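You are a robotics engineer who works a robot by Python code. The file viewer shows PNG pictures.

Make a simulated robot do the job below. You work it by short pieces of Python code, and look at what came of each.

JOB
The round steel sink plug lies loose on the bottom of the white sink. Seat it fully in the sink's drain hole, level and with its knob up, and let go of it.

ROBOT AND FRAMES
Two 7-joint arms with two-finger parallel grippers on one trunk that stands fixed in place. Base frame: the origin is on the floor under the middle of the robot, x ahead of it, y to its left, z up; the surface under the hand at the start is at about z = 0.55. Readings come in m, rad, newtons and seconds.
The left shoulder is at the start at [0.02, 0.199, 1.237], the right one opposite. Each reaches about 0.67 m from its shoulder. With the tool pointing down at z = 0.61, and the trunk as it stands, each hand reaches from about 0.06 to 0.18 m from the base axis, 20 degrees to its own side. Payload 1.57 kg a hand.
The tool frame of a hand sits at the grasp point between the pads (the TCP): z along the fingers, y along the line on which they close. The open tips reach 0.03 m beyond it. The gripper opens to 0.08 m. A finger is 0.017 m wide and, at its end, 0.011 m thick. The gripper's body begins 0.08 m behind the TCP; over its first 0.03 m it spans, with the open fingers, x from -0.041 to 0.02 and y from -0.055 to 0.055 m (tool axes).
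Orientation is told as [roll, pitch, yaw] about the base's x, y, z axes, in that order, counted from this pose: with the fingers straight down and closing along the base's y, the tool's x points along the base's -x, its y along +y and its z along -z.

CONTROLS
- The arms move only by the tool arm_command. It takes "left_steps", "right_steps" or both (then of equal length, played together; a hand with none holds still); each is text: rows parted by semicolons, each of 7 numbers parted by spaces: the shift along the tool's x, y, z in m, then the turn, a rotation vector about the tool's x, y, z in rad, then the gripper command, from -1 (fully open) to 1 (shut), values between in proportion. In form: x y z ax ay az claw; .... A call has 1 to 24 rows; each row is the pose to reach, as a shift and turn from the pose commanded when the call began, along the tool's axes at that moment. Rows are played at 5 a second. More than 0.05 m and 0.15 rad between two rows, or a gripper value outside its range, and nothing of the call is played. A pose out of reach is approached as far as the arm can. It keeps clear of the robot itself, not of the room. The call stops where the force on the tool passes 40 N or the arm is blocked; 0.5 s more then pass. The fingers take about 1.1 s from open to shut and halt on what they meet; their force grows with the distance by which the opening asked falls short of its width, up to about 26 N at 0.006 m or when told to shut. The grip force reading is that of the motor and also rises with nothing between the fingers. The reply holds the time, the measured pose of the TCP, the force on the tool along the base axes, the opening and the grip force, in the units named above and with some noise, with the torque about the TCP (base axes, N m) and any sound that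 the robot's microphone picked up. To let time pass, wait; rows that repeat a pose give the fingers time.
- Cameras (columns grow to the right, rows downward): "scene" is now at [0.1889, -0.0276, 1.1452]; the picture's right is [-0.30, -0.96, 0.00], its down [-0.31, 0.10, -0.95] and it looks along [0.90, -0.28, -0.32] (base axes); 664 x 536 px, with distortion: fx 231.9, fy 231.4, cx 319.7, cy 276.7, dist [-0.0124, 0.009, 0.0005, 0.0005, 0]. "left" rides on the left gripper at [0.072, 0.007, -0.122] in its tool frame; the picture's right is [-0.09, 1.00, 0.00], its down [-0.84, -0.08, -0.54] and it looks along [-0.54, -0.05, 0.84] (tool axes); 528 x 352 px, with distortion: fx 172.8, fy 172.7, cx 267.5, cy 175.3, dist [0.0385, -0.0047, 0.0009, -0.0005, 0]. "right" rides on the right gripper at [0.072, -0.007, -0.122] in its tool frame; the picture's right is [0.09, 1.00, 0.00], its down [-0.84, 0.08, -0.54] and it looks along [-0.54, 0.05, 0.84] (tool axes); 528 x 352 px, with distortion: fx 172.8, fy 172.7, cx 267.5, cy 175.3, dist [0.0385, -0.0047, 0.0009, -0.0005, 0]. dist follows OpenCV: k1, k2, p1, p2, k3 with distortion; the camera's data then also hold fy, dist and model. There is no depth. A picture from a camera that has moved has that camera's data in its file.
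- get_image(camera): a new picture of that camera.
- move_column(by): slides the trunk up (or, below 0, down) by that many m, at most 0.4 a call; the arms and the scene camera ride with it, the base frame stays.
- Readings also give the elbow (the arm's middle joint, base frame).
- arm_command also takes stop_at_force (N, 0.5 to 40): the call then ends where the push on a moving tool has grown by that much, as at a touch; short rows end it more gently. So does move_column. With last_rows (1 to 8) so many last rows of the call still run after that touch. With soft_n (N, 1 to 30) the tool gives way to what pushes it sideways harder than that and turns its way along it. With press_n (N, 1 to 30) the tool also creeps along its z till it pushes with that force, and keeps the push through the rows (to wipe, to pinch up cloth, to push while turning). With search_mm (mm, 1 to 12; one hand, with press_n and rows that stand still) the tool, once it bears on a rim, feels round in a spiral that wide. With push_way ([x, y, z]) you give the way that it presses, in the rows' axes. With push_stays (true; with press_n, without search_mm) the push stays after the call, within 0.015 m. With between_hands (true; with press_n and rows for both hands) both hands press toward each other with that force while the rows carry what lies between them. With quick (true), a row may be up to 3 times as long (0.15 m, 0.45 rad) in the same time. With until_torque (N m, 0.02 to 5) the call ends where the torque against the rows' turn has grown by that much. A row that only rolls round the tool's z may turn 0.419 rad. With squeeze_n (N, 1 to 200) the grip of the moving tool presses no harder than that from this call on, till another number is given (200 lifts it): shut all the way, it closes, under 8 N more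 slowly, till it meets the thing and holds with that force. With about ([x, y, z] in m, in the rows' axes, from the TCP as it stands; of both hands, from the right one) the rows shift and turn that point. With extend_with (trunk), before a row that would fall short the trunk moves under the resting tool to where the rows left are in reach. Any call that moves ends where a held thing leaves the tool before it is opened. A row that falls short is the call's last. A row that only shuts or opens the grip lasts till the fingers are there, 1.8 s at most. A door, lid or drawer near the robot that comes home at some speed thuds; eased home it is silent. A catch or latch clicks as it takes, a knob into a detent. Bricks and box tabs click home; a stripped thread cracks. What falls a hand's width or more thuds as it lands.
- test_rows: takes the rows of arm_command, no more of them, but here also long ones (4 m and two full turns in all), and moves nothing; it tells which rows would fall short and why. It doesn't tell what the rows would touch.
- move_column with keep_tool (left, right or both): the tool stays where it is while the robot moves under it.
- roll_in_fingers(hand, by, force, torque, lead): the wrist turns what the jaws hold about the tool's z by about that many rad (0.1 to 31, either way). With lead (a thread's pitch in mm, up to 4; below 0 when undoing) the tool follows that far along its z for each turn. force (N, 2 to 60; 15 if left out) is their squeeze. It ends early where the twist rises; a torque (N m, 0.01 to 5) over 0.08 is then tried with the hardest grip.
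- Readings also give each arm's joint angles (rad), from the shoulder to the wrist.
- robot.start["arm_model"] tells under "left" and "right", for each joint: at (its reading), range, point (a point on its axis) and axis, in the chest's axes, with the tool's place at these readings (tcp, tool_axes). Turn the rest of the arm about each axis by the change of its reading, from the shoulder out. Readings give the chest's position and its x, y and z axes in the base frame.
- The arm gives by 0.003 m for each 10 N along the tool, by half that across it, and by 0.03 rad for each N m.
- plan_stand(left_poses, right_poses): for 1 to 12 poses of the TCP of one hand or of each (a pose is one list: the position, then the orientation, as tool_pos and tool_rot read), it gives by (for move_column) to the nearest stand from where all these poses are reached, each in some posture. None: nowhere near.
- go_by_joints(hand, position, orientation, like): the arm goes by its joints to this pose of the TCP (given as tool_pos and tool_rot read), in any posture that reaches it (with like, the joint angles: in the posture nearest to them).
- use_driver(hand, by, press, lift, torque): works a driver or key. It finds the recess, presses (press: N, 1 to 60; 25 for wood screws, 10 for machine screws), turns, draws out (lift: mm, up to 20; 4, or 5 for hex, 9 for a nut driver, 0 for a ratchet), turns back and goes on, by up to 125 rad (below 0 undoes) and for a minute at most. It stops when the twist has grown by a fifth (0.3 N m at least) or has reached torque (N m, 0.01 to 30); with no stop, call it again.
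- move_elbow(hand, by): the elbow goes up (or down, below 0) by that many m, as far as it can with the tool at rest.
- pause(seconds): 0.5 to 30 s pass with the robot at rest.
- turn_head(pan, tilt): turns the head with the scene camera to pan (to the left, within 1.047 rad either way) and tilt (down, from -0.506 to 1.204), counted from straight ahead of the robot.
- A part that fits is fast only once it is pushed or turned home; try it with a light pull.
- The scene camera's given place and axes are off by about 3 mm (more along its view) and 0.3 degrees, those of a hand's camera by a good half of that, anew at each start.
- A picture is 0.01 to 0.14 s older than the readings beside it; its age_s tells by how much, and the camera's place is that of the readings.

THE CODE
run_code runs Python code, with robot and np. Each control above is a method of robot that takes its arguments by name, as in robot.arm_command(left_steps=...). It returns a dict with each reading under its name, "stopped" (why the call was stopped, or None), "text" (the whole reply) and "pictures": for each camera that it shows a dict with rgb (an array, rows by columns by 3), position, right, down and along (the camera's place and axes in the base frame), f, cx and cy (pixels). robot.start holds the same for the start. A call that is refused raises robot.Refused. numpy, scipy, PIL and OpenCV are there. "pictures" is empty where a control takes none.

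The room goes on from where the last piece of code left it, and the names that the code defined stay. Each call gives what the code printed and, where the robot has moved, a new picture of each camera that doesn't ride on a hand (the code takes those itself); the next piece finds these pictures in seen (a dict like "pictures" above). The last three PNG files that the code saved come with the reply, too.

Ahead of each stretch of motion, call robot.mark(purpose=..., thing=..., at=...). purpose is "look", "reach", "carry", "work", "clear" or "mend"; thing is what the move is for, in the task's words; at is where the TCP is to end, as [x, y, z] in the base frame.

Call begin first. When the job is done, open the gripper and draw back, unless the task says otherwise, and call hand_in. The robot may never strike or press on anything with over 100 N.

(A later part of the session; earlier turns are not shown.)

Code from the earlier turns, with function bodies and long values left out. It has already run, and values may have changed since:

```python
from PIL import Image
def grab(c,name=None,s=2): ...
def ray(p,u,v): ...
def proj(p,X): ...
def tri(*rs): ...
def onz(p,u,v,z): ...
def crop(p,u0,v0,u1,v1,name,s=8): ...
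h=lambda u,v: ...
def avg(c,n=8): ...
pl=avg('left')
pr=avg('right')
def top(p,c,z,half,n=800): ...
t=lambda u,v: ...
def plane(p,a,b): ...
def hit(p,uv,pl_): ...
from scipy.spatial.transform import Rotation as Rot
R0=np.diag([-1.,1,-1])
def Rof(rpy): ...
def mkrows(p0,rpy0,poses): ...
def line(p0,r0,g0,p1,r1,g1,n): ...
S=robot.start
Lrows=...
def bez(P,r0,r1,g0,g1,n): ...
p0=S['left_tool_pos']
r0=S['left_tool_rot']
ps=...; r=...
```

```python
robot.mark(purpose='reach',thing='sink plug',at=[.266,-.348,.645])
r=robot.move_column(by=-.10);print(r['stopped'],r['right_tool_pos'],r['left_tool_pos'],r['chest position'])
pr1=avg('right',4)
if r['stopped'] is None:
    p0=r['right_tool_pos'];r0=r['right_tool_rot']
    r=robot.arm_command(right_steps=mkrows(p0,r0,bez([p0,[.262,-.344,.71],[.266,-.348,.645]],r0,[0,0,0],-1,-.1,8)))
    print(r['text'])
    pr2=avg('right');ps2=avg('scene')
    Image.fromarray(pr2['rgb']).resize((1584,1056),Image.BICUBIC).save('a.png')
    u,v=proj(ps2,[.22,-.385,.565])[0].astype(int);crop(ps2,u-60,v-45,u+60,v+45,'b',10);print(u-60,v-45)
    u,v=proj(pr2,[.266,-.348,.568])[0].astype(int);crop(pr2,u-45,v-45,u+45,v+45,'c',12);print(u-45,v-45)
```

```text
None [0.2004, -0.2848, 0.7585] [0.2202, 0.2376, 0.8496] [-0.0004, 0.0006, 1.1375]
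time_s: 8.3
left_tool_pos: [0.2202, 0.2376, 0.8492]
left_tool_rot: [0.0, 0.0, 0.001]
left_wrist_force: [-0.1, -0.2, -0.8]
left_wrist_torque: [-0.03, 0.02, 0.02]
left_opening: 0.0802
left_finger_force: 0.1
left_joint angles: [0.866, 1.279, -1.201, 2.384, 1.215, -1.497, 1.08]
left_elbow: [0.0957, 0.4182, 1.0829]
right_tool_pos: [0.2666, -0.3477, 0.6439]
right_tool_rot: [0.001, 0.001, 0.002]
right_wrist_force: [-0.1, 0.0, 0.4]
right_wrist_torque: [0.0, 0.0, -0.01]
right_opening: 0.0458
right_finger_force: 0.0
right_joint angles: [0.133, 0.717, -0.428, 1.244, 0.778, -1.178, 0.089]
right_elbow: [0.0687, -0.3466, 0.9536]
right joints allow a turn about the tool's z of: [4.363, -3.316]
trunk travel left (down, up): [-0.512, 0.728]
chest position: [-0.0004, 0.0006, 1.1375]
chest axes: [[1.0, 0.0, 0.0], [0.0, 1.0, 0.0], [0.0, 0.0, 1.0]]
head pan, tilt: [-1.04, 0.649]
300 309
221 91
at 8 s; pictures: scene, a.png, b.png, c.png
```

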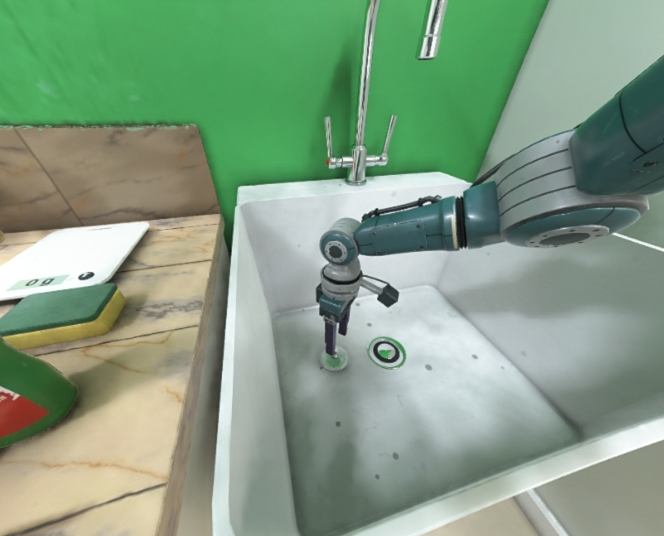

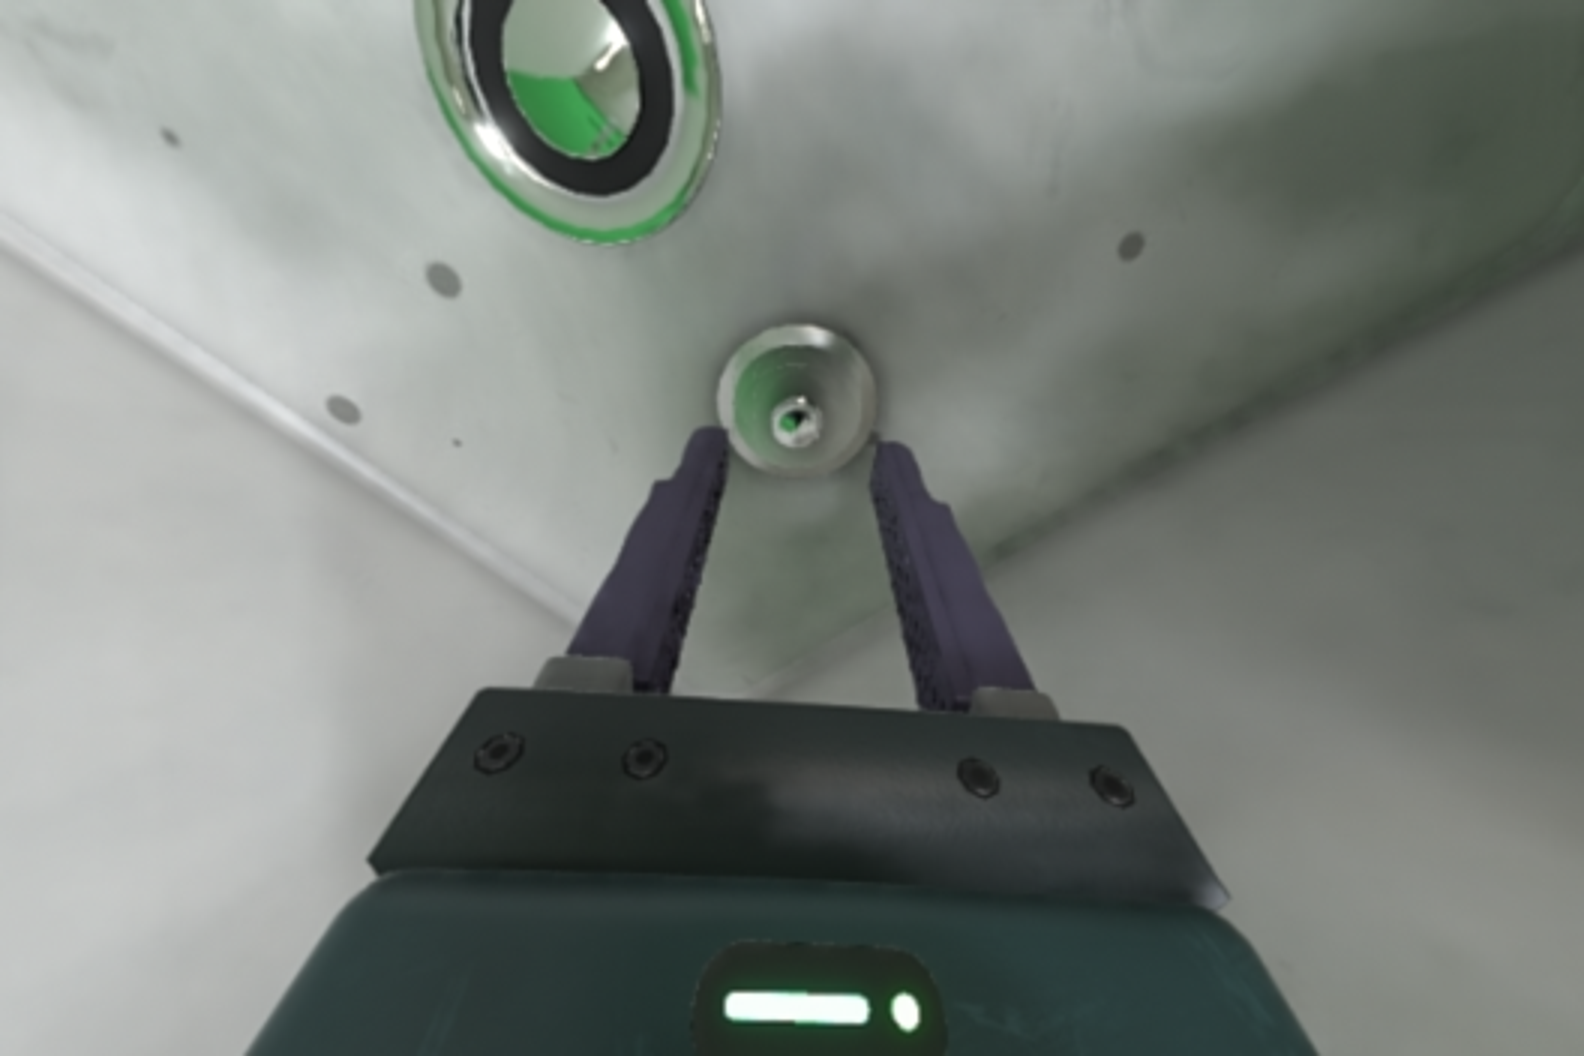

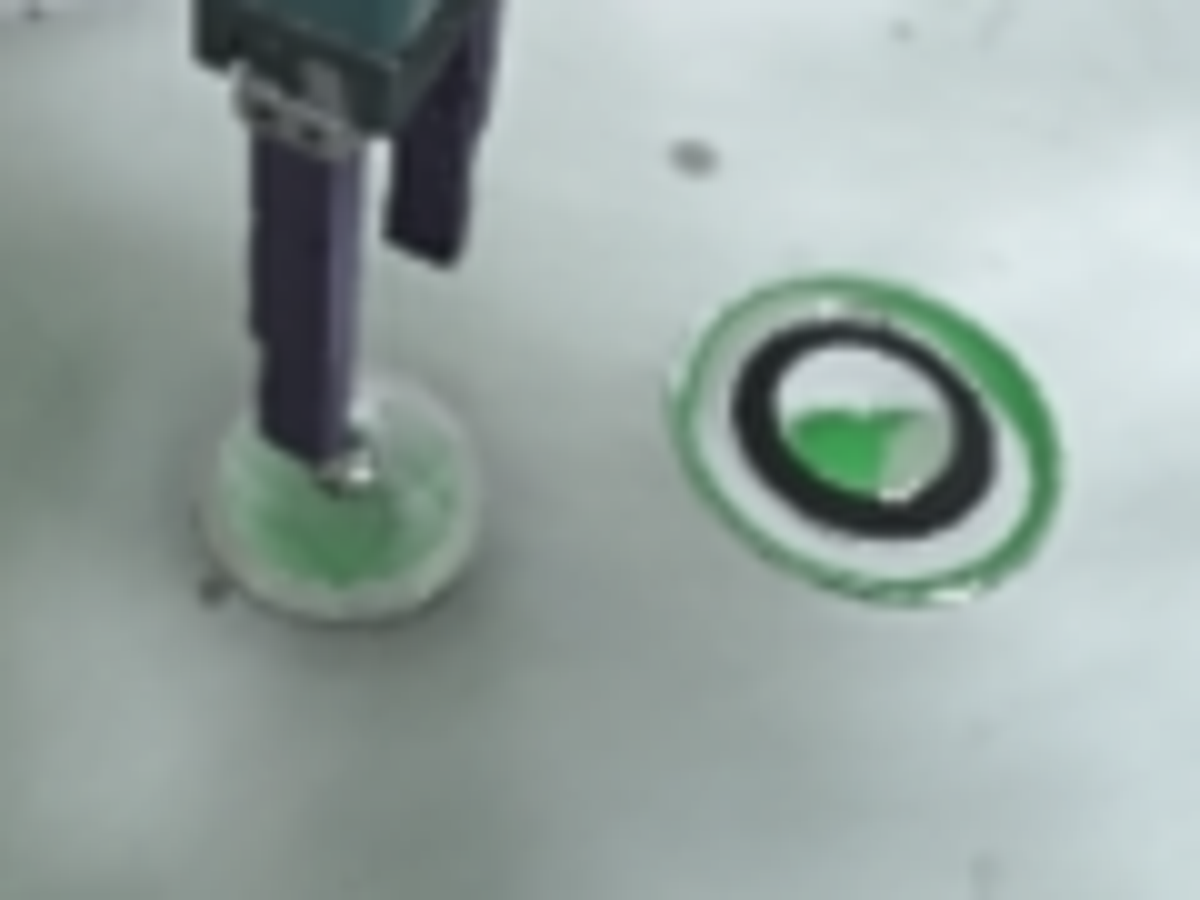

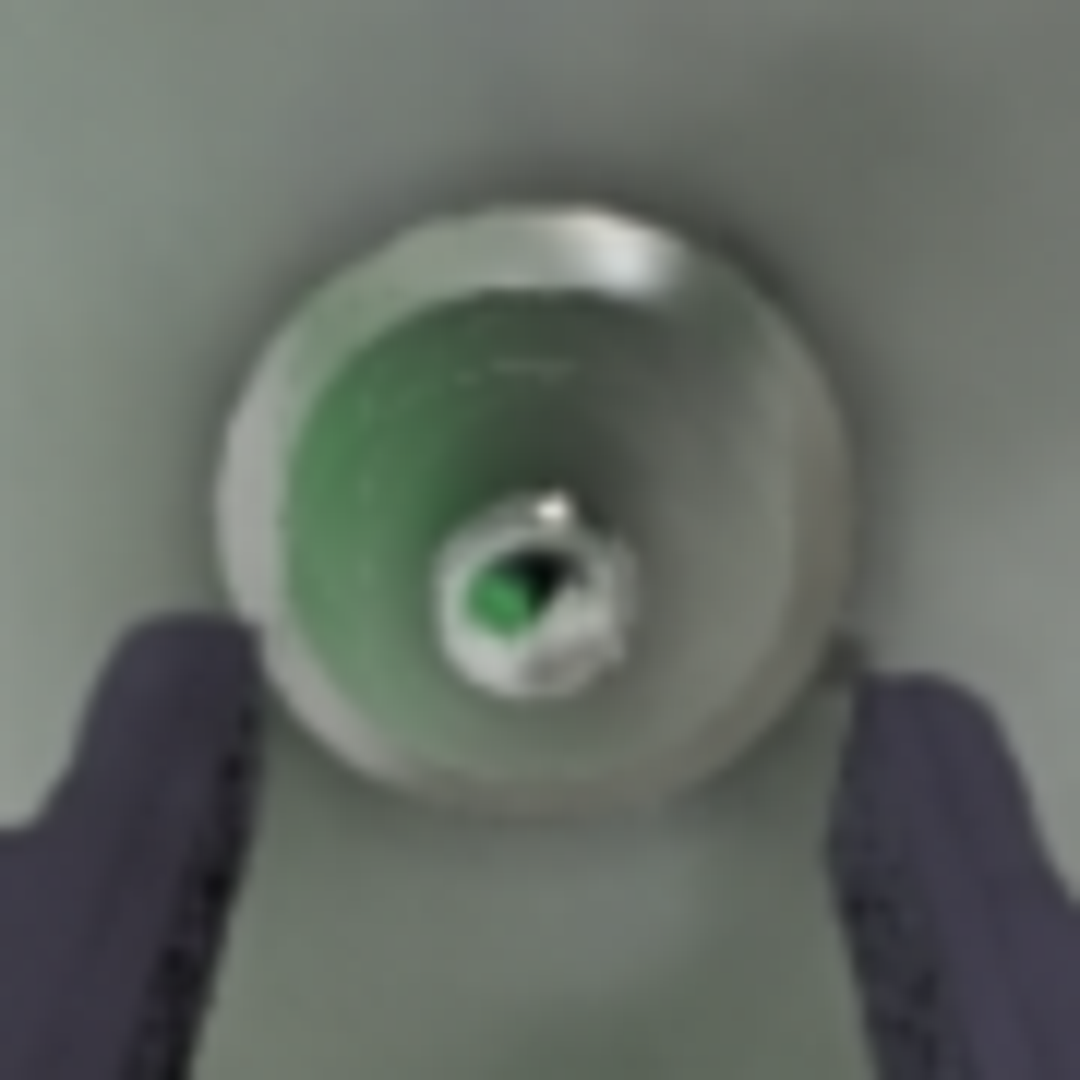

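```python
from scipy.optimize import least_squares
from scipy.ndimage import map_coordinates
c2=lambda u,v:(221+u/12-.5,91+v/12-.5)
rk=[ray(pl,80+703/9-.5,45+664/9-.5),ray(pr,170+610/9-.5,45+775/9-.5),ray(pr2,*c2(536,597))]
kn=tri(*rk);print('knob',kn)
d=np.linalg.norm(kn[0]-pr2['position']);print('knob dia',d*np.arccos(ray(pr2,*c2(435,597))[1]@ray(pr2,*c2(637,597))[1]))
def circ(P):
    P=np.array(P)[:,:2];s=least_squares(lambda q:np.linalg.norm(P-q[:2],axis=1)-q[2],[*P.mean(0),.03],loss='soft_l1',f_scale=.0003);return s.x,np.std(s.fun)
rim=[(215,510),(245,385),(320,285),(420,220),(560,203),(680,238),(790,330),(848,450),(853,560),(800,700),(700,785),(540,820),(390,780),(290,695)]
inn=[(283,520),(320,405),(410,320),(530,288),(640,305),(795,520),(740,690),(540,778),(390,735),(310,630)]
for z in (.56,.564,.568,.572):
    print(z,circ([onz(pr2,*c2(*a),z) for a in rim]),circ([onz(pr2,*c2(*a),z) for a in inn]))
def edges(p,c,z,r0,r1,sign,n=60):
    g=p['rgb'].astype(float).max(2);out=[]
    rr=np.linspace(r0,r1,60)
    for a in np.linspace(0,2*np.pi,n,endpoint=False):
        P=np.stack([c[0]+rr*np.cos(a),c[1]+rr*np.sin(a),np.full(60,z)],1);uv=proj(p,P)
        if uv.min()<1: continue
        v=map_coordinates(g,[uv[:,1],uv[:,0]],order=3);dv=np.gradient(v)*sign;k=dv.argmax()
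        if 2<k<57 and v.max()-v.min()>50: out.append(uv[k])
    return out
E={}
for n,p in dict(pl=pl,pr=pr,pr1=pr1,pr2=pr2,ps=ps,ps2=ps2).items():
    eo=edges(p,(.1715,-.4245),.56,.0245,.034,1);ei=edges(p,(.1715,-.4245),.56,.015,.025,-1);E[n]=(p,eo,ei)
    print(n,len(eo),[circ([onz(p,*a,z) for a in eo])[0] for z in (.555,.56)],[circ([onz(p,*a,z) for a in ei])[0] for z in (.555,.56)])
def fit3(keys,k):
    def f(q): return np.concatenate([[np.linalg.norm(onz(E[n][0],*a,q[2])[:2]-q[:2])-q[3] for a in E[n][k]] for n in keys])
    s=least_squares(f,[.17,-.424,.56,.028],loss='soft_l1',f_scale=.0005);return s.x,np.std(s.fun)
for keys in (['pr','pr1','pr2'],list(E)): print(keys,fit3(keys,1),fit3(keys,2))
for a,b in [((542,323),(443,280)),((486,387),(343,409)),((868,309),(1131,246)),((430,263),(170,138))]:
    print(tri(ray(pr,*t(*a)),ray(pr2,*t(*b))))
crop(pr2,130,0,250,90,'a',10)
u,v=proj(pr1,[.22,-.385,.565])[0].astype(int);crop(pr1,u-65,v-70,u+65,v+60,'b',8);print(u-65,v-70)
u,v=proj(ps,[.266,-.348,.565])[0].astype(int);crop(ps,u-25,v-25,u+25,v+25,'c',16)
```

```text
knob (array([ 0.2668, -0.3495,  0.5805]), [np.float64(0.0005666308446872915), np.float64(0.00025669822939173144), np.float64(0.0007723500509798369)])
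knob dia 0.018951758383500533
0.56 (array([ 0.2676, -0.3493,  0.0325]), np.float64(0.000382402805295955)) (array([ 0.2689, -0.3489,  0.0262]), np.float64(0.0002049198057532181))
0.564 (array([ 0.2662, -0.3494,  0.0318]), np.float64(0.0003747948498918972)) (array([ 0.2674, -0.349 ,  0.0257]), np.float64(0.00020091686663629407))
0.568 (array([ 0.2647, -0.3495,  0.0312]), np.float64(0.00036719035624714803)) (array([ 0.2659, -0.3491,  0.0252]), np.float64(0.0001969150871796516))
0.572 (array([ 0.2633, -0.3495,  0.0306]), np.float64(0.00035958936178720865)) (array([ 0.2645, -0.3492,  0.0247]), np.float64(0.0001929143477576965))
pl 60 [array([ 0.1714, -0.4293,  0.03  ]), array([ 0.1714, -0.4255,  0.0297])] [array([ 0.1714, -0.4312,  0.0208]), array([ 0.1714, -0.4274,  0.0206])]
pr 60 [array([ 0.1718, -0.426 ,  0.0298]), array([ 0.1713, -0.4244,  0.0294])] [array([ 0.1721, -0.4269,  0.0203]), array([ 0.1716, -0.4253,  0.0201])]
pr1 60 [array([ 0.1728, -0.4246,  0.0298]), array([ 0.1721, -0.4225,  0.0293])] [array([ 0.1731, -0.4257,  0.0203]), array([ 0.1725, -0.4236,  0.02  ])]
pr2 37 [array([ 0.1734, -0.4255,  0.0296]), array([ 0.1739, -0.4238,  0.0289])] [array([ 0.1734, -0.4263,  0.0199]), array([ 0.1739, -0.4245,  0.0194])]
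ps 35 [array([ 0.1755, -0.4314,  0.0297]), array([ 0.1752, -0.4283,  0.0294])] [array([ 0.1758, -0.4334,  0.0206]), array([ 0.1755, -0.4302,  0.0204])]
ps2 59 [array([ 0.1752, -0.4304,  0.0297]), array([ 0.1749, -0.4265,  0.0294])] [array([ 0.1753, -0.4323,  0.0204]), array([ 0.1749, -0.4285,  0.0202])]
['pr', 'pr1', 'pr2'] (array([ 0.1731, -0.4277,  0.5482,  0.0303]), np.float64(0.0005115234792389662)) (array([ 0.1731, -0.4279,  0.5506,  0.0205]), np.float64(0.0005457455491904723))
['pl', 'pr', 'pr1', 'pr2', 'ps', 'ps2'] (array([ 0.172 , -0.4224,  0.5642,  0.0292]), np.float64(0.001386157710633396)) (array([ 0.1719, -0.4226,  0.5663,  0.02  ]), np.float64(0.0012910776853904255))
(array([ 0.2376, -0.489 ,  0.5417]), [np.float64(2.1468946311977653e-05), np.float64(2.1468946311835782e-05)])
(array([ 0.2934, -0.5426,  0.5456]), [np.float64(8.365152529617864e-05), np.float64(8.365152529613355e-05)])
(array([ 0.2004, -0.2344,  0.5501]), [np.float64(0.00017364206880709848), np.float64(0.0001736420688070756)])
(array([ 0.2029, -0.5593,  0.547 ]), [np.float64(0.00041112060486759385), np.float64(0.000411120604867639)])
144 47
at 8 s; pictures: a.png, b.png, c.png
```

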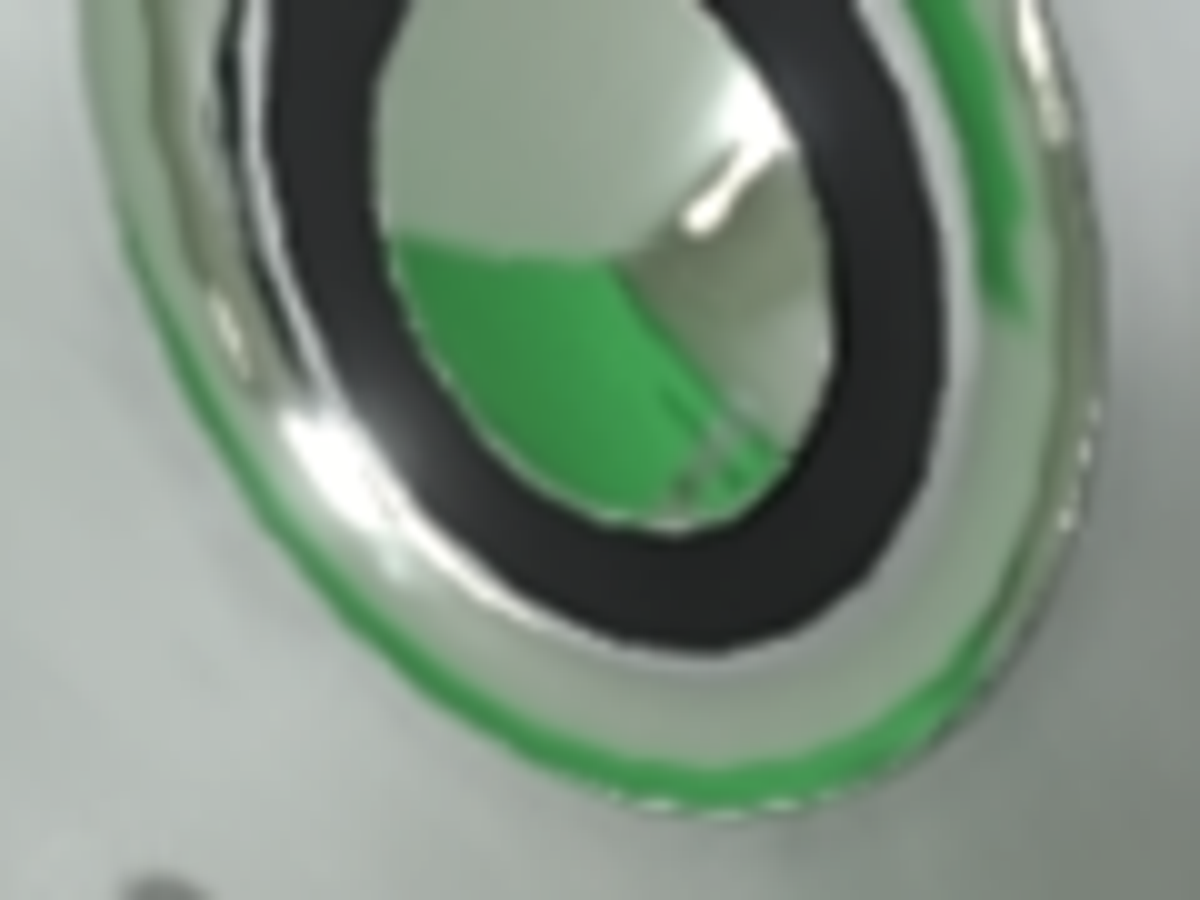

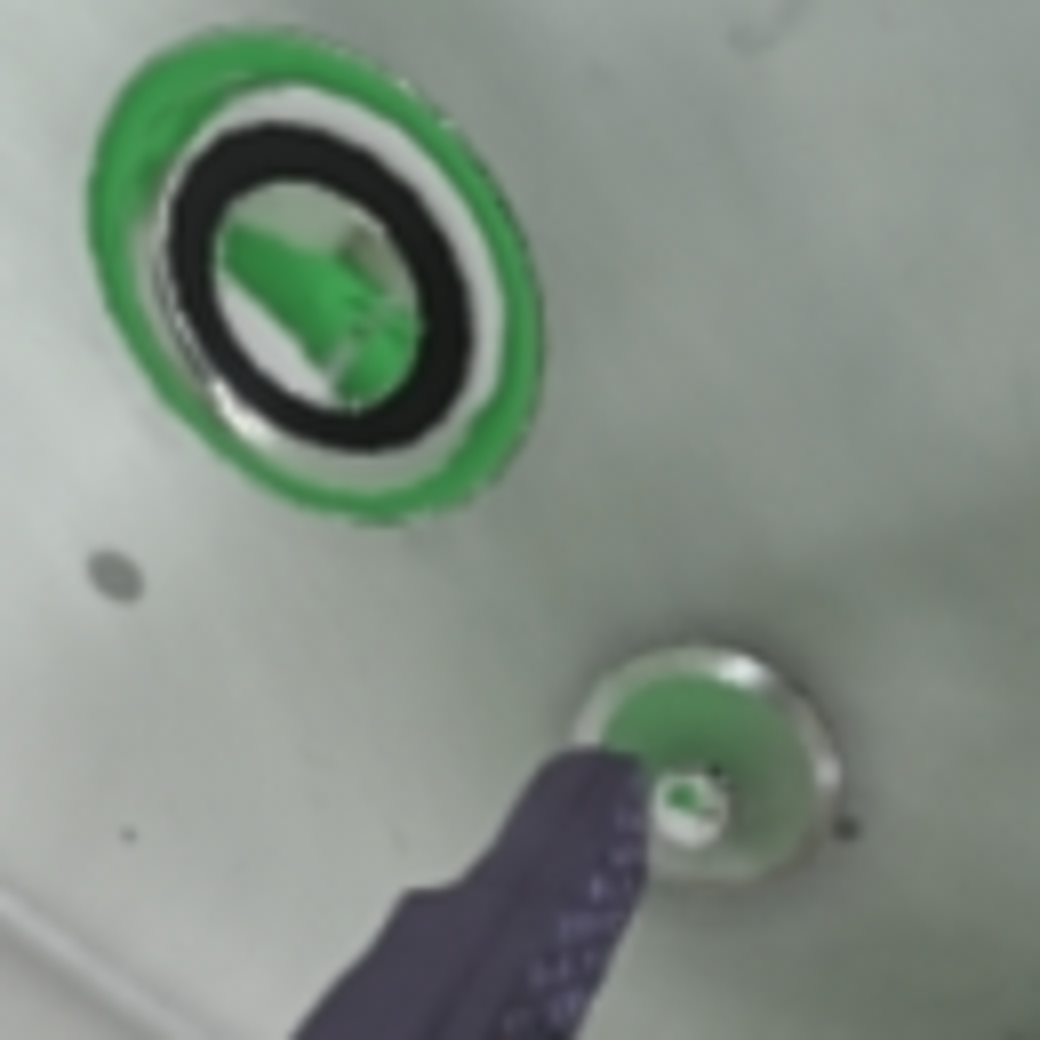

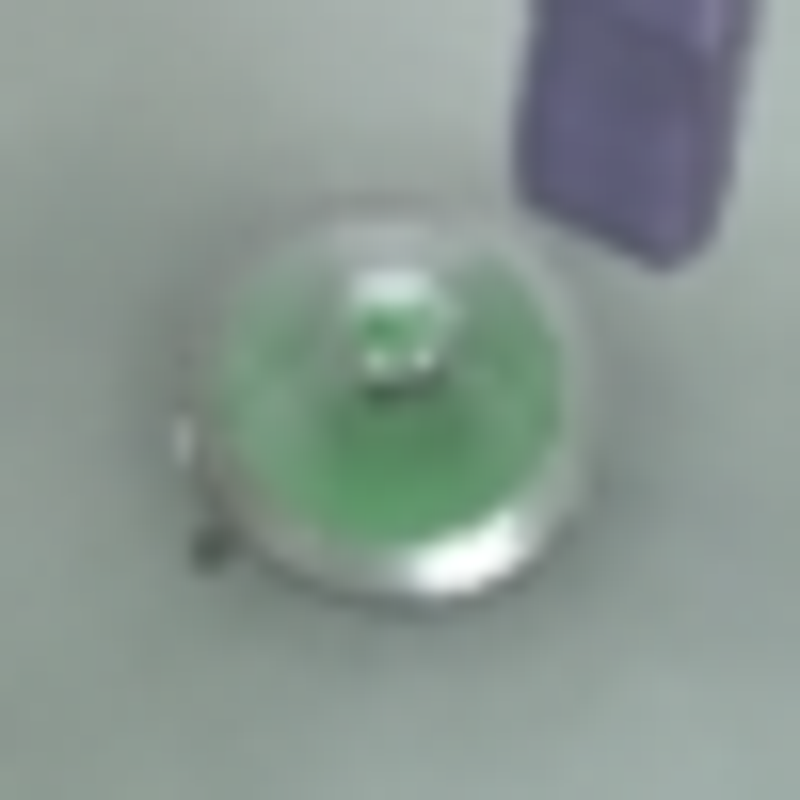

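```python
from scipy.ndimage import gaussian_filter
V=dict(pl=pl,pr=pr,pr1=pr1,pr2=pr2,ps=ps,ps2=ps2);cam=dict(pl=0,pr=1,pr1=1,pr2=1,ps=2,ps2=2)
sp=[onz(pr,*t(*a),.553) for a in [(576,60),(887,137),(941,177),(868,309),(542,323),(486,387),(430,263),(760,402),(542,404)]]
def blob(p,X,w=4):
    if (X-p['position'])@p['along']/np.linalg.norm(X-p['position'])<.45: return None
    u,v=proj(p,X)[0];g=p['rgb'].astype(float).mean(2);H,W=g.shape
    if not(8<u<W-8 and 8<v<H-8): return None
    D=gaussian_filter(g,4)-gaussian_filter(g,1.6)
    u=int(round(u));v=int(round(v));win=D[v-w:v+w+1,u-w:u+w+1];j,i=np.unravel_index(win.argmax(),win.shape)
    if i in(0,2*w) or j in(0,2*w) or win.max()<2: return None
    u+=i-w;v+=j-w
    f=lambda a,b,c:.5*(a-c)/(a-2*b+c)
    return np.array([u+f(*D[v,u-1:u+2]),v+f(*D[v-1:v+2,u])])
obs=[]
for i,X in enumerate(sp):
    for n,p in V.items():
        b=blob(p,X)
        if b is not None and i!=7: obs.append((i,n,b))
pts=sp+[kn[0],np.array([.173,-.427,.553])]
obs+=[(9,'pl',np.array([80+703/9-.5,45+664/9-.5])),(9,'pr',np.array([170+610/9-.5,45+775/9-.5])),(9,'pr2',np.array(c2(536,597))),(9,'pr1',np.array([144+691/8-.5,47+808/8-.5]))]
u,v=proj(ps,[.266,-.348,.565])[0].astype(int);obs.append((9,'ps',np.array([u-25+400/16-.5,v-25+325/16-.5])))
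for n in V:
    c=circ([onz(V[n],*a,.553) for a in E[n][1]])[0];obs.append((10,n,proj(V[n],[c[0],c[1],.553])[0]))
def adj(p,m,e=np.zeros(6)):
    R=np.stack([p['right'],p['down'],p['along']],1);q=dict(p)
    q['position']=p['position']+R@m[:3]+e[:3];R=Rot.from_rotvec(e[3:]).as_matrix()@R@Rot.from_rotvec(m[3:]).as_matrix()
    q['right'],q['down'],q['along']=R.T;return q
def BA(V,cam,obs,pts):
    names=list(V);nv=len(names)
    def un(x):
        M=x[:18].reshape(3,6);Ee=x[18:18+6*nv].reshape(nv,6);P=x[18+6*nv:].reshape(-1,3)
        return M,Ee,P,{n:adj(V[n],M[cam[n]],Ee[k]) for k,n in enumerate(names)}
    def f(x):
        M,Ee,P,A=un(x)
        r_=[(proj(A[n],P[i])[0]-b)/.25 for i,n,b in obs]
        sg=np.array([[.0012,.0012,.002]+[.003]*3]*2+[[.002,.002,.004]+[.005]*3])
        return np.concatenate(r_+[(M/sg).ravel(),(Ee/np.array([.0007]*3+[.0015]*3)).ravel()])
    s=least_squares(f,np.concatenate([np.zeros(18+6*nv),np.ravel(pts)]),loss='soft_l1',x_scale=.001,f_scale=1.5)
    return un(s.x),s
(M,Ee,P,A),s=BA(V,cam,obs,pts)
print(M,Ee,P,sep='\n')
print([(i,n,(proj(A[n],P[i])[0]-b).round(1).tolist()) for i,n,b in obs])
for z in (.556,.56,.564,.568):
    print(z,circ([onz(A['pr2'],*c2(*a),z) for a in rim])[0],circ([onz(A['pr2'],*c2(*a),z) for a in inn])[0])
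# finger tip corners expected
T=np.array(r['right_tool_pos']);Rt=Rof(r['right_tool_rot'])
for y in(-.0229,.0229):
    for x in (.0085,-.0085): print((proj(pr2,T+Rt@[x,y,.03])[0]+.5-[221,91])*12)
```

```text
[[ 0.0001 -0.0006  0.0012 -0.001   0.0023  0.0003]
 [-0.0006  0.0007 -0.001   0.0016 -0.001   0.0009]
 [-0.0001  0.0008 -0.0053 -0.0032  0.0001  0.0016]]
[[-0.0001  0.     -0.0002  0.0005 -0.0003  0.0002]
 [ 0.0003  0.0003  0.0002 -0.0002 -0.001  -0.0007]
 [-0.0003 -0.0004 -0.0002 -0.0005  0.0008 -0.0013]
 [ 0.0001 -0.      0.0002  0.0006  0.0006  0.0021]
 [-0.0001  0.     -0.0001  0.0003  0.0004  0.0003]
 [ 0.      0.0001  0.      0.     -0.0003 -0.0004]]
[[ 0.0791 -0.4357  0.5519]
 [ 0.0972 -0.2399  0.5519]
 [ 0.1144 -0.1994  0.5524]
 [ 0.2007 -0.2349  0.551 ]
 [ 0.2347 -0.486   0.551 ]
 [ 0.2908 -0.5413  0.5505]
 [ 0.2027 -0.5614  0.547 ]
 [ 0.2146 -0.3604  0.4936]
 [ 0.3145 -0.5135  0.5263]
 [ 0.2688 -0.3502  0.5754]
 [ 0.1727 -0.4282  0.5511]]
[(0, 'pl', [0.1, 0.1]), (0, 'pr', [0.0, -0.0]), (0, 'ps', [0.1, -0.0]), (0, 'ps2', [0.0, -0.0]), (1, 'pl', [0.0, -0.0]), (1, 'pr', [-0.0, 0.1]), (1, 'pr1', [0.0, -0.0]), (2, 'pl', [0.0, -0.1]), (2, 'pr', [-0.0, 0.0]), (2, 'pr1', [-0.0, 0.0]), (3, 'pl', [0.1, -0.1]), (3, 'pr', [0.0, 0.1]), (3, 'pr1', [-0.1, 0.1]), (3, 'pr2', [-0.0, -0.2]), (3, 'ps', [-0.1, -0.0]), (3, 'ps2', [-0.1, -0.0]), (4, 'pl', [-2.9, 2.4]), (4, 'pr', [-0.0, -0.2]), (4, 'pr1', [-0.5, -0.3]), (4, 'pr2', [0.6, 0.8]), (4, 'ps', [0.4, 0.2]), (4, 'ps2', [0.5, 0.2]), (5, 'pl', [-0.4, -1.1]), (5, 'pr', [0.0, -0.5]), (5, 'pr1', [-0.1, -0.3]), (5, 'pr2', [0.2, 0.3]), (5, 'ps', [-1.6, -3.9]), (5, 'ps2', [-0.2, 0.1]), (6, 'pl', [0.5, 0.2]), (6, 'pr', [-0.1, 0.1]), (6, 'pr1', [-0.0, 0.1]), (6, 'pr2', [-0.0, -0.3]), (6, 'ps', [-0.3, -0.0]), (8, 'pr', [-0.6, 1.0]),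 (8, 'pr1', [0.3, -0.1]), (8, 'pr2', [0.1, -0.1]), (8, 'ps', [0.2, 0.6]), (8, 'ps2', [-0.0, -3.8]), (9, 'pl', [-0.0, -0.1]), (9, 'pr', [0.4, -0.2]), (9, 'pr2', [-0.3, 0.4]), (9, 'pr1', [0.3, -0.1]), (9, 'ps', [0.2, 0.0]), (10, 'pl', [0.3, -0.1]), (10, 'pr', [0.2, 0.2]), (10, 'pr1', [0.0, 0.3]), (10, 'pr2', [-0.3, -0.2]), (10, 'ps', [-0.1, 0.0]), (10, 'ps2', [-0.1, 0.2])]
0.556 [ 0.2693 -0.3497  0.0333] [ 0.2706 -0.3494  0.0268]
0.56 [ 0.2679 -0.3498  0.0327] [ 0.2691 -0.3495  0.0263]
0.564 [ 0.2664 -0.3499  0.032 ] [ 0.2677 -0.3496  0.0258]
0.568 [ 0.265  -0.35    0.0314] [ 0.2662 -0.3497  0.0253]
[269.3089 636.5631]
[266.0308 830.3425]
[852.3679 687.8419]
[817.7258 876.1399]
at 8 s; pictures: none, as the robot has not moved
```

```python
def show(r): print(r['stopped'],{k:r[k] for k in r if k.startswith('right_') or 'sound' in k or k=='chest position'})
robot.mark(purpose='reach',thing='sink plug',at=[.2686,-.3498,.5965])
p0=r['right_tool_pos'];r0=r['right_tool_rot']
r=robot.arm_command(right_steps=mkrows(p0,r0,line(p0,r0,-.1,[.2686,-.3498,.5965],[0,0,0],.1,6)),stop_at_force=5)
show(r)
pr3=avg('right');ps3=avg('scene')
crop(pr3,221,105,311,195,'a',12)
print((proj(adj(pr3,M[1]),P[9])[0]+.5-[221,105])*12)
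```

```text
None {'right_tool_pos': [0.2689, -0.3504, 0.5958], 'right_tool_rot': [0.001, 0.001, 0.0], 'right_wrist_force': [0.4, 0.3, -0.3], 'right_wrist_torque': [0.01, 0.0, 0.01], 'right_opening': 0.0376, 'right_finger_force': 0.0, 'right_joint angles': [0.258, 0.567, -0.469, 0.845, 0.766, -0.993, -0.089], 'right_elbow': [0.0957, -0.3199, 0.9433], 'chest position': [-0.0004, 0.0006, 1.1375]}
[556.8135 633.3637]
at 11 s; pictures: scene, a.png
```

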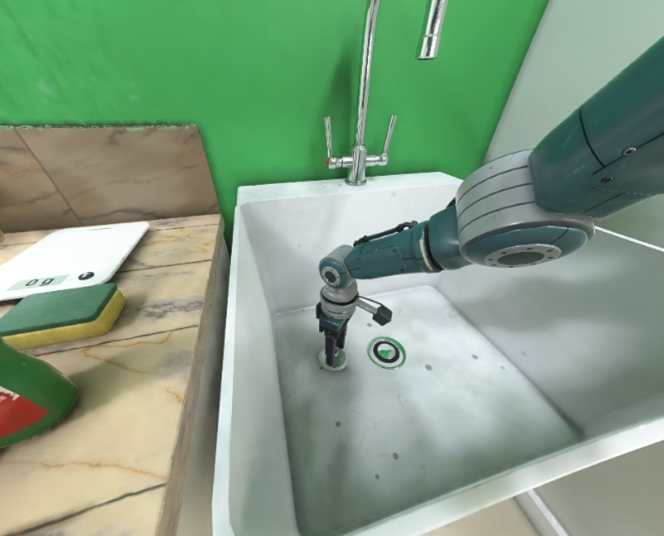

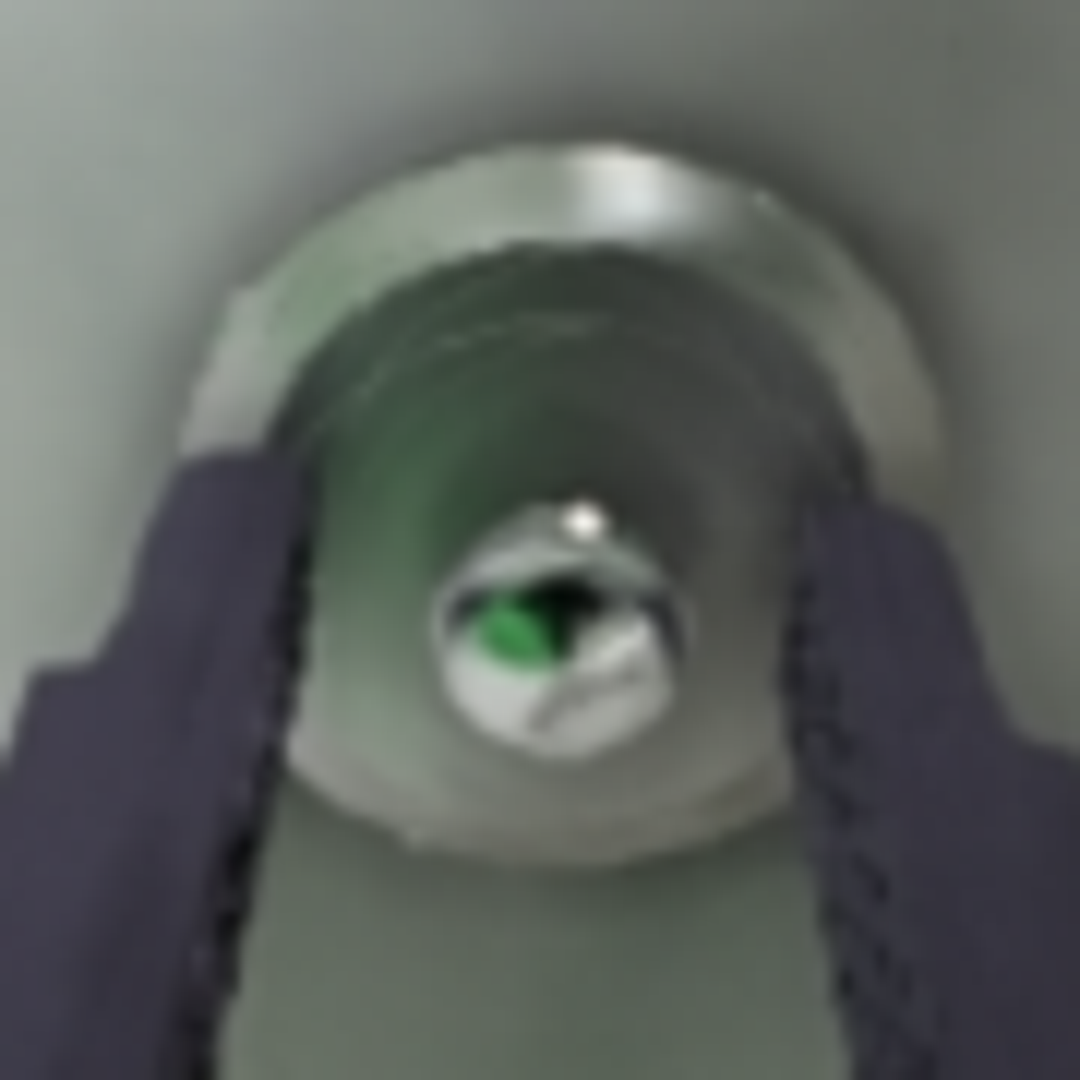

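```python
r=robot.arm_command(right_steps='0 0 0 0 0 0 1');show(r)
rg=r;pr4=avg('right',4);crop(pr4,221,105,311,195,'a',12)
if .012<r['right_opening']<.024 and r['stopped'] is None:
    tgt=[.1728,-.4282,.616]
    robot.mark(purpose='carry',thing='sink plug',at=[.1728,-.4282,.592])
    p0=np.array(r['right_tool_pos']);r0=r['right_tool_rot']
    r=robot.arm_command(right_steps=mkrows(p0,r0,bez([p0,p0+[0,0,.06],[.1728,-.4282,.655],tgt],r0,[0,0,0],1,1,13)))
    show(r)
    pr5=avg('right');ps5=avg('scene')
    crop(pr5,221,95,311,185,'b',12)
    u,v=proj(ps5,[.1728,-.4282,.565])[0].astype(int);crop(ps5,u-45,v-45,u+45,v+45,'c',10);print(u-45,v-45)
```

```text
None {'right_tool_pos': [0.2689, -0.3502, 0.5957], 'right_tool_rot': [0.003, 0.001, 0.0], 'right_wrist_force': [-0.6, 0.1, -0.1], 'right_mean force': [0.16, 0.1, 0.03], 'right_wrist_torque': [0.0, -0.01, 0.01], 'right_opening': 0.0195, 'right_finger_force': 25.9, 'right_joint angles': [0.258, 0.567, -0.469, 0.845, 0.766, -0.993, -0.089], 'right_elbow': [0.0957, -0.3199, 0.9433], 'chest position': [-0.0004, 0.0006, 1.1375]}
None {'right_tool_pos': [0.173, -0.4284, 0.6168], 'right_tool_rot': [-0.009, 0.0, 0.001], 'right_wrist_force': [-0.5, -1.0, -0.5], 'right_wrist_torque': [0.0, 0.02, 0.01], 'right_opening': 0.0195, 'right_finger_force': 26.4, 'right_joint angles': [-0.188, 0.864, -0.293, 1.154, 0.993, -0.902, -0.171], 'right_elbow': [0.0123, -0.3734, 0.9762], 'chest position': [-0.0004, 0.0006, 1.1375]}
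342 304
at 15 s; pictures: scene, a.png, b.png, c.png
```

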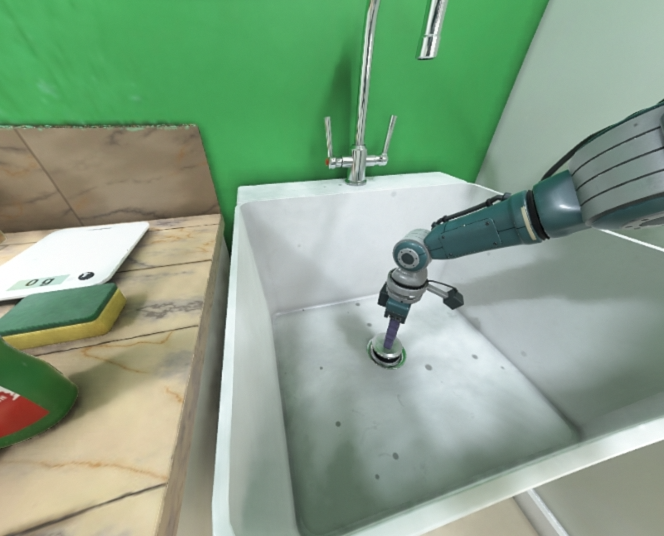

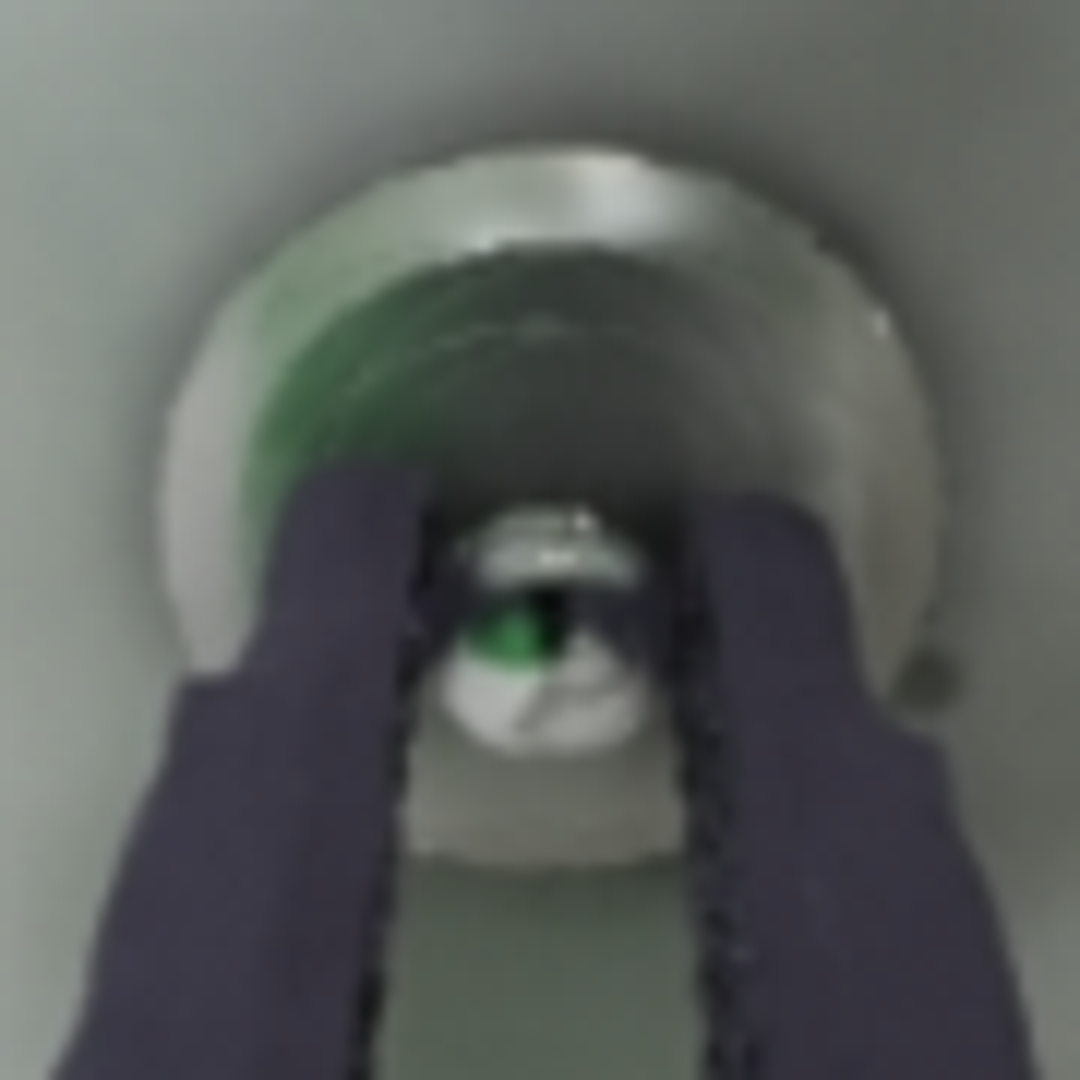

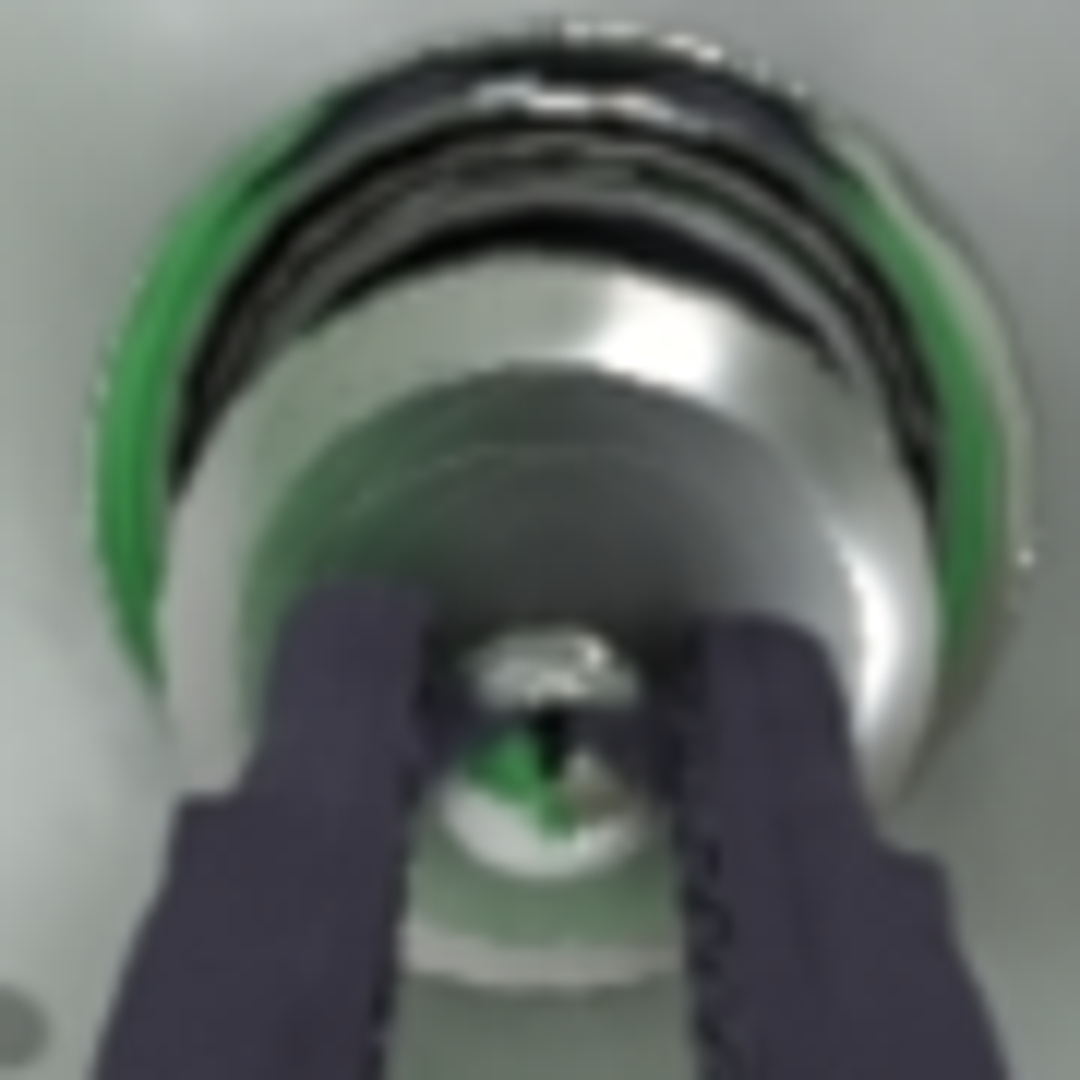

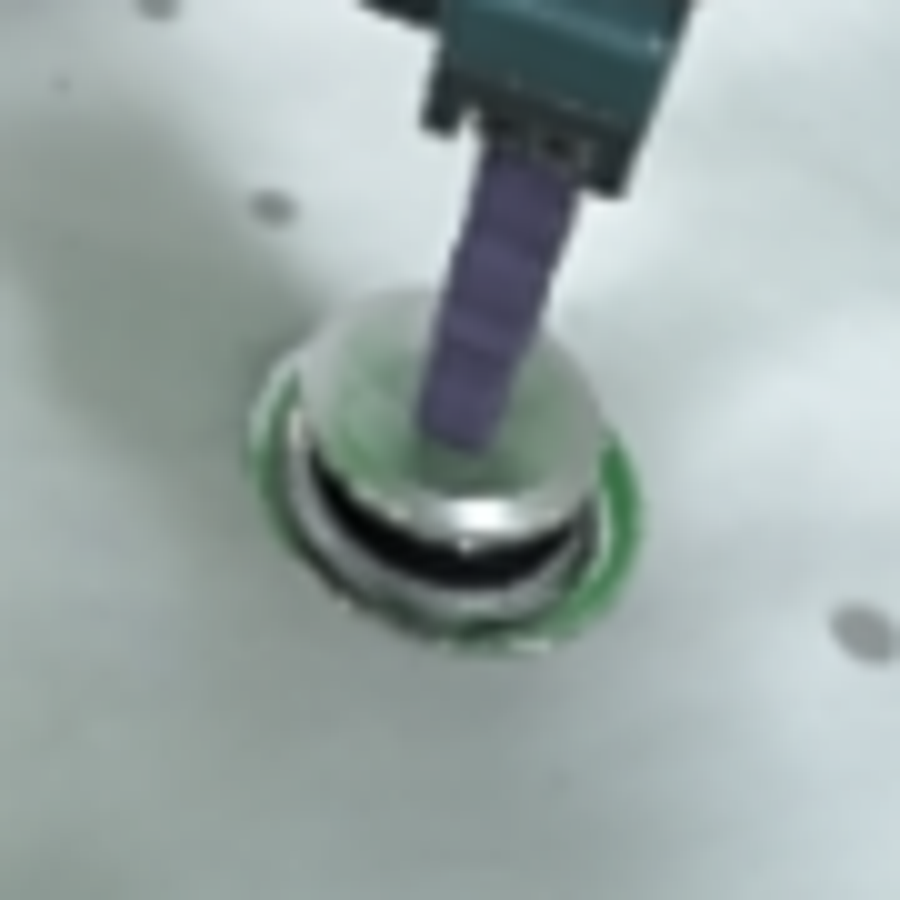

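```python
c5=lambda u,v:(221+u/12-.5,95+v/12-.5)
a5=adj(pr5,M[1])
fl=[(155,700),(105,590),(88,470),(105,345),(165,220),(260,125),(380,60),(560,17),(700,36),(830,108),(940,215),(1005,335),(1035,480),(1025,600),(985,700)]
bk=[(350,290),(450,228),(560,205),(660,218),(760,272),(830,350)]
prim=[(160,620),(180,505),(240,400),(330,318),(440,267),(560,252),(680,275),(800,345),(890,450),(935,570),(938,680),(905,780),(175,760),(420,972),(540,988),(670,975)]
pin=[(243,620),(270,520),(340,440),(440,382),(550,362),(660,380),(760,440),(830,530),(420,932),(540,948),(670,935)]
for z in (.549,.551,.553,.555): print(z,'flange',circ([onz(a5,*c5(*a),z) for a in fl]),'black',circ([onz(a5,*c5(*a),z) for a in bk])[0])
for z in (.578,.58,.582,.584): print(z,'plug',circ([onz(a5,*c5(*a),z) for a in prim]),circ([onz(a5,*c5(*a),z) for a in pin])[0])
print('ball',onz(a5,*c5(548,752),.5965))
c1=lambda u,v:(144+u/8-.5,47+v/8-.5)
f1=[(88,200),(120,85),(250,28),(400,82),(505,205),(548,350),(500,475),(380,526),(230,460),(125,335)]
for z in (.549,.551,.553): print(z,circ([onz(A['pr1'],*c1(*a),z) for a in f1]))
for i in (4,5,6,3):
    b=blob(a5,P[i]);print(i,P[i],None if b is None else onz(a5,*b,.551))
```

```text
0.549 flange (array([ 0.1731, -0.4286,  0.0451]), np.float64(0.00040858847901712283)) black [ 0.1718 -0.4282  0.0292]
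0.551 flange (array([ 0.1723, -0.4286,  0.0446]), np.float64(0.00040424695761189633)) black [ 0.1711 -0.4283  0.0289]
0.553 flange (array([ 0.1716, -0.4287,  0.0442]), np.float64(0.0003999071345490834)) black [ 0.1704 -0.4284  0.0286]
0.555 flange (array([ 0.1708, -0.4287,  0.0437]), np.float64(0.00039556865933014615)) black [ 0.1696 -0.4284  0.0283]
0.578 plug (array([ 0.1733, -0.4295,  0.0331]), np.float64(0.0003332232662593526)) [ 0.1752 -0.429   0.027 ]
0.58 plug (array([ 0.1724, -0.4296,  0.0327]), np.float64(0.00032909120996828755)) [ 0.1743 -0.429   0.0267]
0.582 plug (array([ 0.1715, -0.4296,  0.0323]), np.float64(0.00032495942066179906)) [ 0.1734 -0.4291  0.0263]
0.584 plug (array([ 0.1706, -0.4297,  0.0319]), np.float64(0.00032082789892321563)) [ 0.1725 -0.4292  0.026 ]
ball [ 0.1724 -0.4293  0.5965]
0.549 (array([ 0.1726, -0.4288,  0.0453]), np.float64(0.000822245463018447))
0.551 (array([ 0.1723, -0.428 ,  0.045 ]), np.float64(0.000816937750132972))
0.553 (array([ 0.1721, -0.4272,  0.0447]), np.float64(0.0008116316514758899))
4 [ 0.2347 -0.486   0.551 ] [ 0.2345 -0.486   0.551 ]
5 [ 0.2908 -0.5413  0.5505] [ 0.2899 -0.5402  0.551 ]
6 [ 0.2027 -0.5614  0.547 ] [ 0.2016 -0.5576  0.551 ]
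3 [ 0.2007 -0.2349  0.551 ] [ 0.2003 -0.2372  0.551 ]
at 15 s; pictures: none, as the robot has not moved
```

```python
robot.mark(purpose='carry',thing='sink plug',at=[.1728,-.4278,.59])
p0=np.array(r['right_tool_pos']);r0=r['right_tool_rot']
poses=[([.1728,-.4278,z],[-.002,0,0],1) for z in (.611,.606,.602,.599,.597,.595,.593,.591,.589,.587,.585,.583)]
r=robot.arm_command(right_steps=mkrows(p0,r0,poses),stop_at_force=5);show(r);print(r['text'][-400:])
pr6=avg('right');ps6=avg('scene')
crop(pr6,221,95,311,185,'b',12);crop(ps6,342,304,432,394,'c',10)
```

```text
stopped in row 8 (right hand): the force on the tool changed by as much as was asked; the commanded pose now lies on the row's line, as far along as the tool got {'right_tool_pos': [0.1715, -0.4282, 0.5964], 'right_tool_rot': [0.005, -0.003, 0.001], 'right_wrist_force': [-0.5, 0.3, 0.5], 'right_wrist_torque': [0.0, 0.01, 0.03], 'right_opening': 0.0195, 'right_finger_force': 25.9, 'right_joint angles': [-0.105, 0.789, -0.318, 0.981, 1.012, -0.855, -0.29], 'right_elbow': [0.025, -0.3624, 0.9615], 'chest position': [-0.0004, 0.0006, 1.1374]}
nts allow a turn about the tool's z of: [4.712, -2.793]
trunk travel left (down, up): [-0.513, 0.727]
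chest position: [-0.0004, 0.0006, 1.1374]
chest axes: [[1.0, 0.0, 0.0], [0.0, 1.0, 0.0], [0.0, 0.0, 1.0]]
head pan, tilt: [-1.04, 0.649]
stopped in row 8 (right hand): the force on the tool changed by as much as was asked; the commanded pose now lies on the row's line, as far along as the tool got
at 17 s; pictures: scene, b.png, c.png
```

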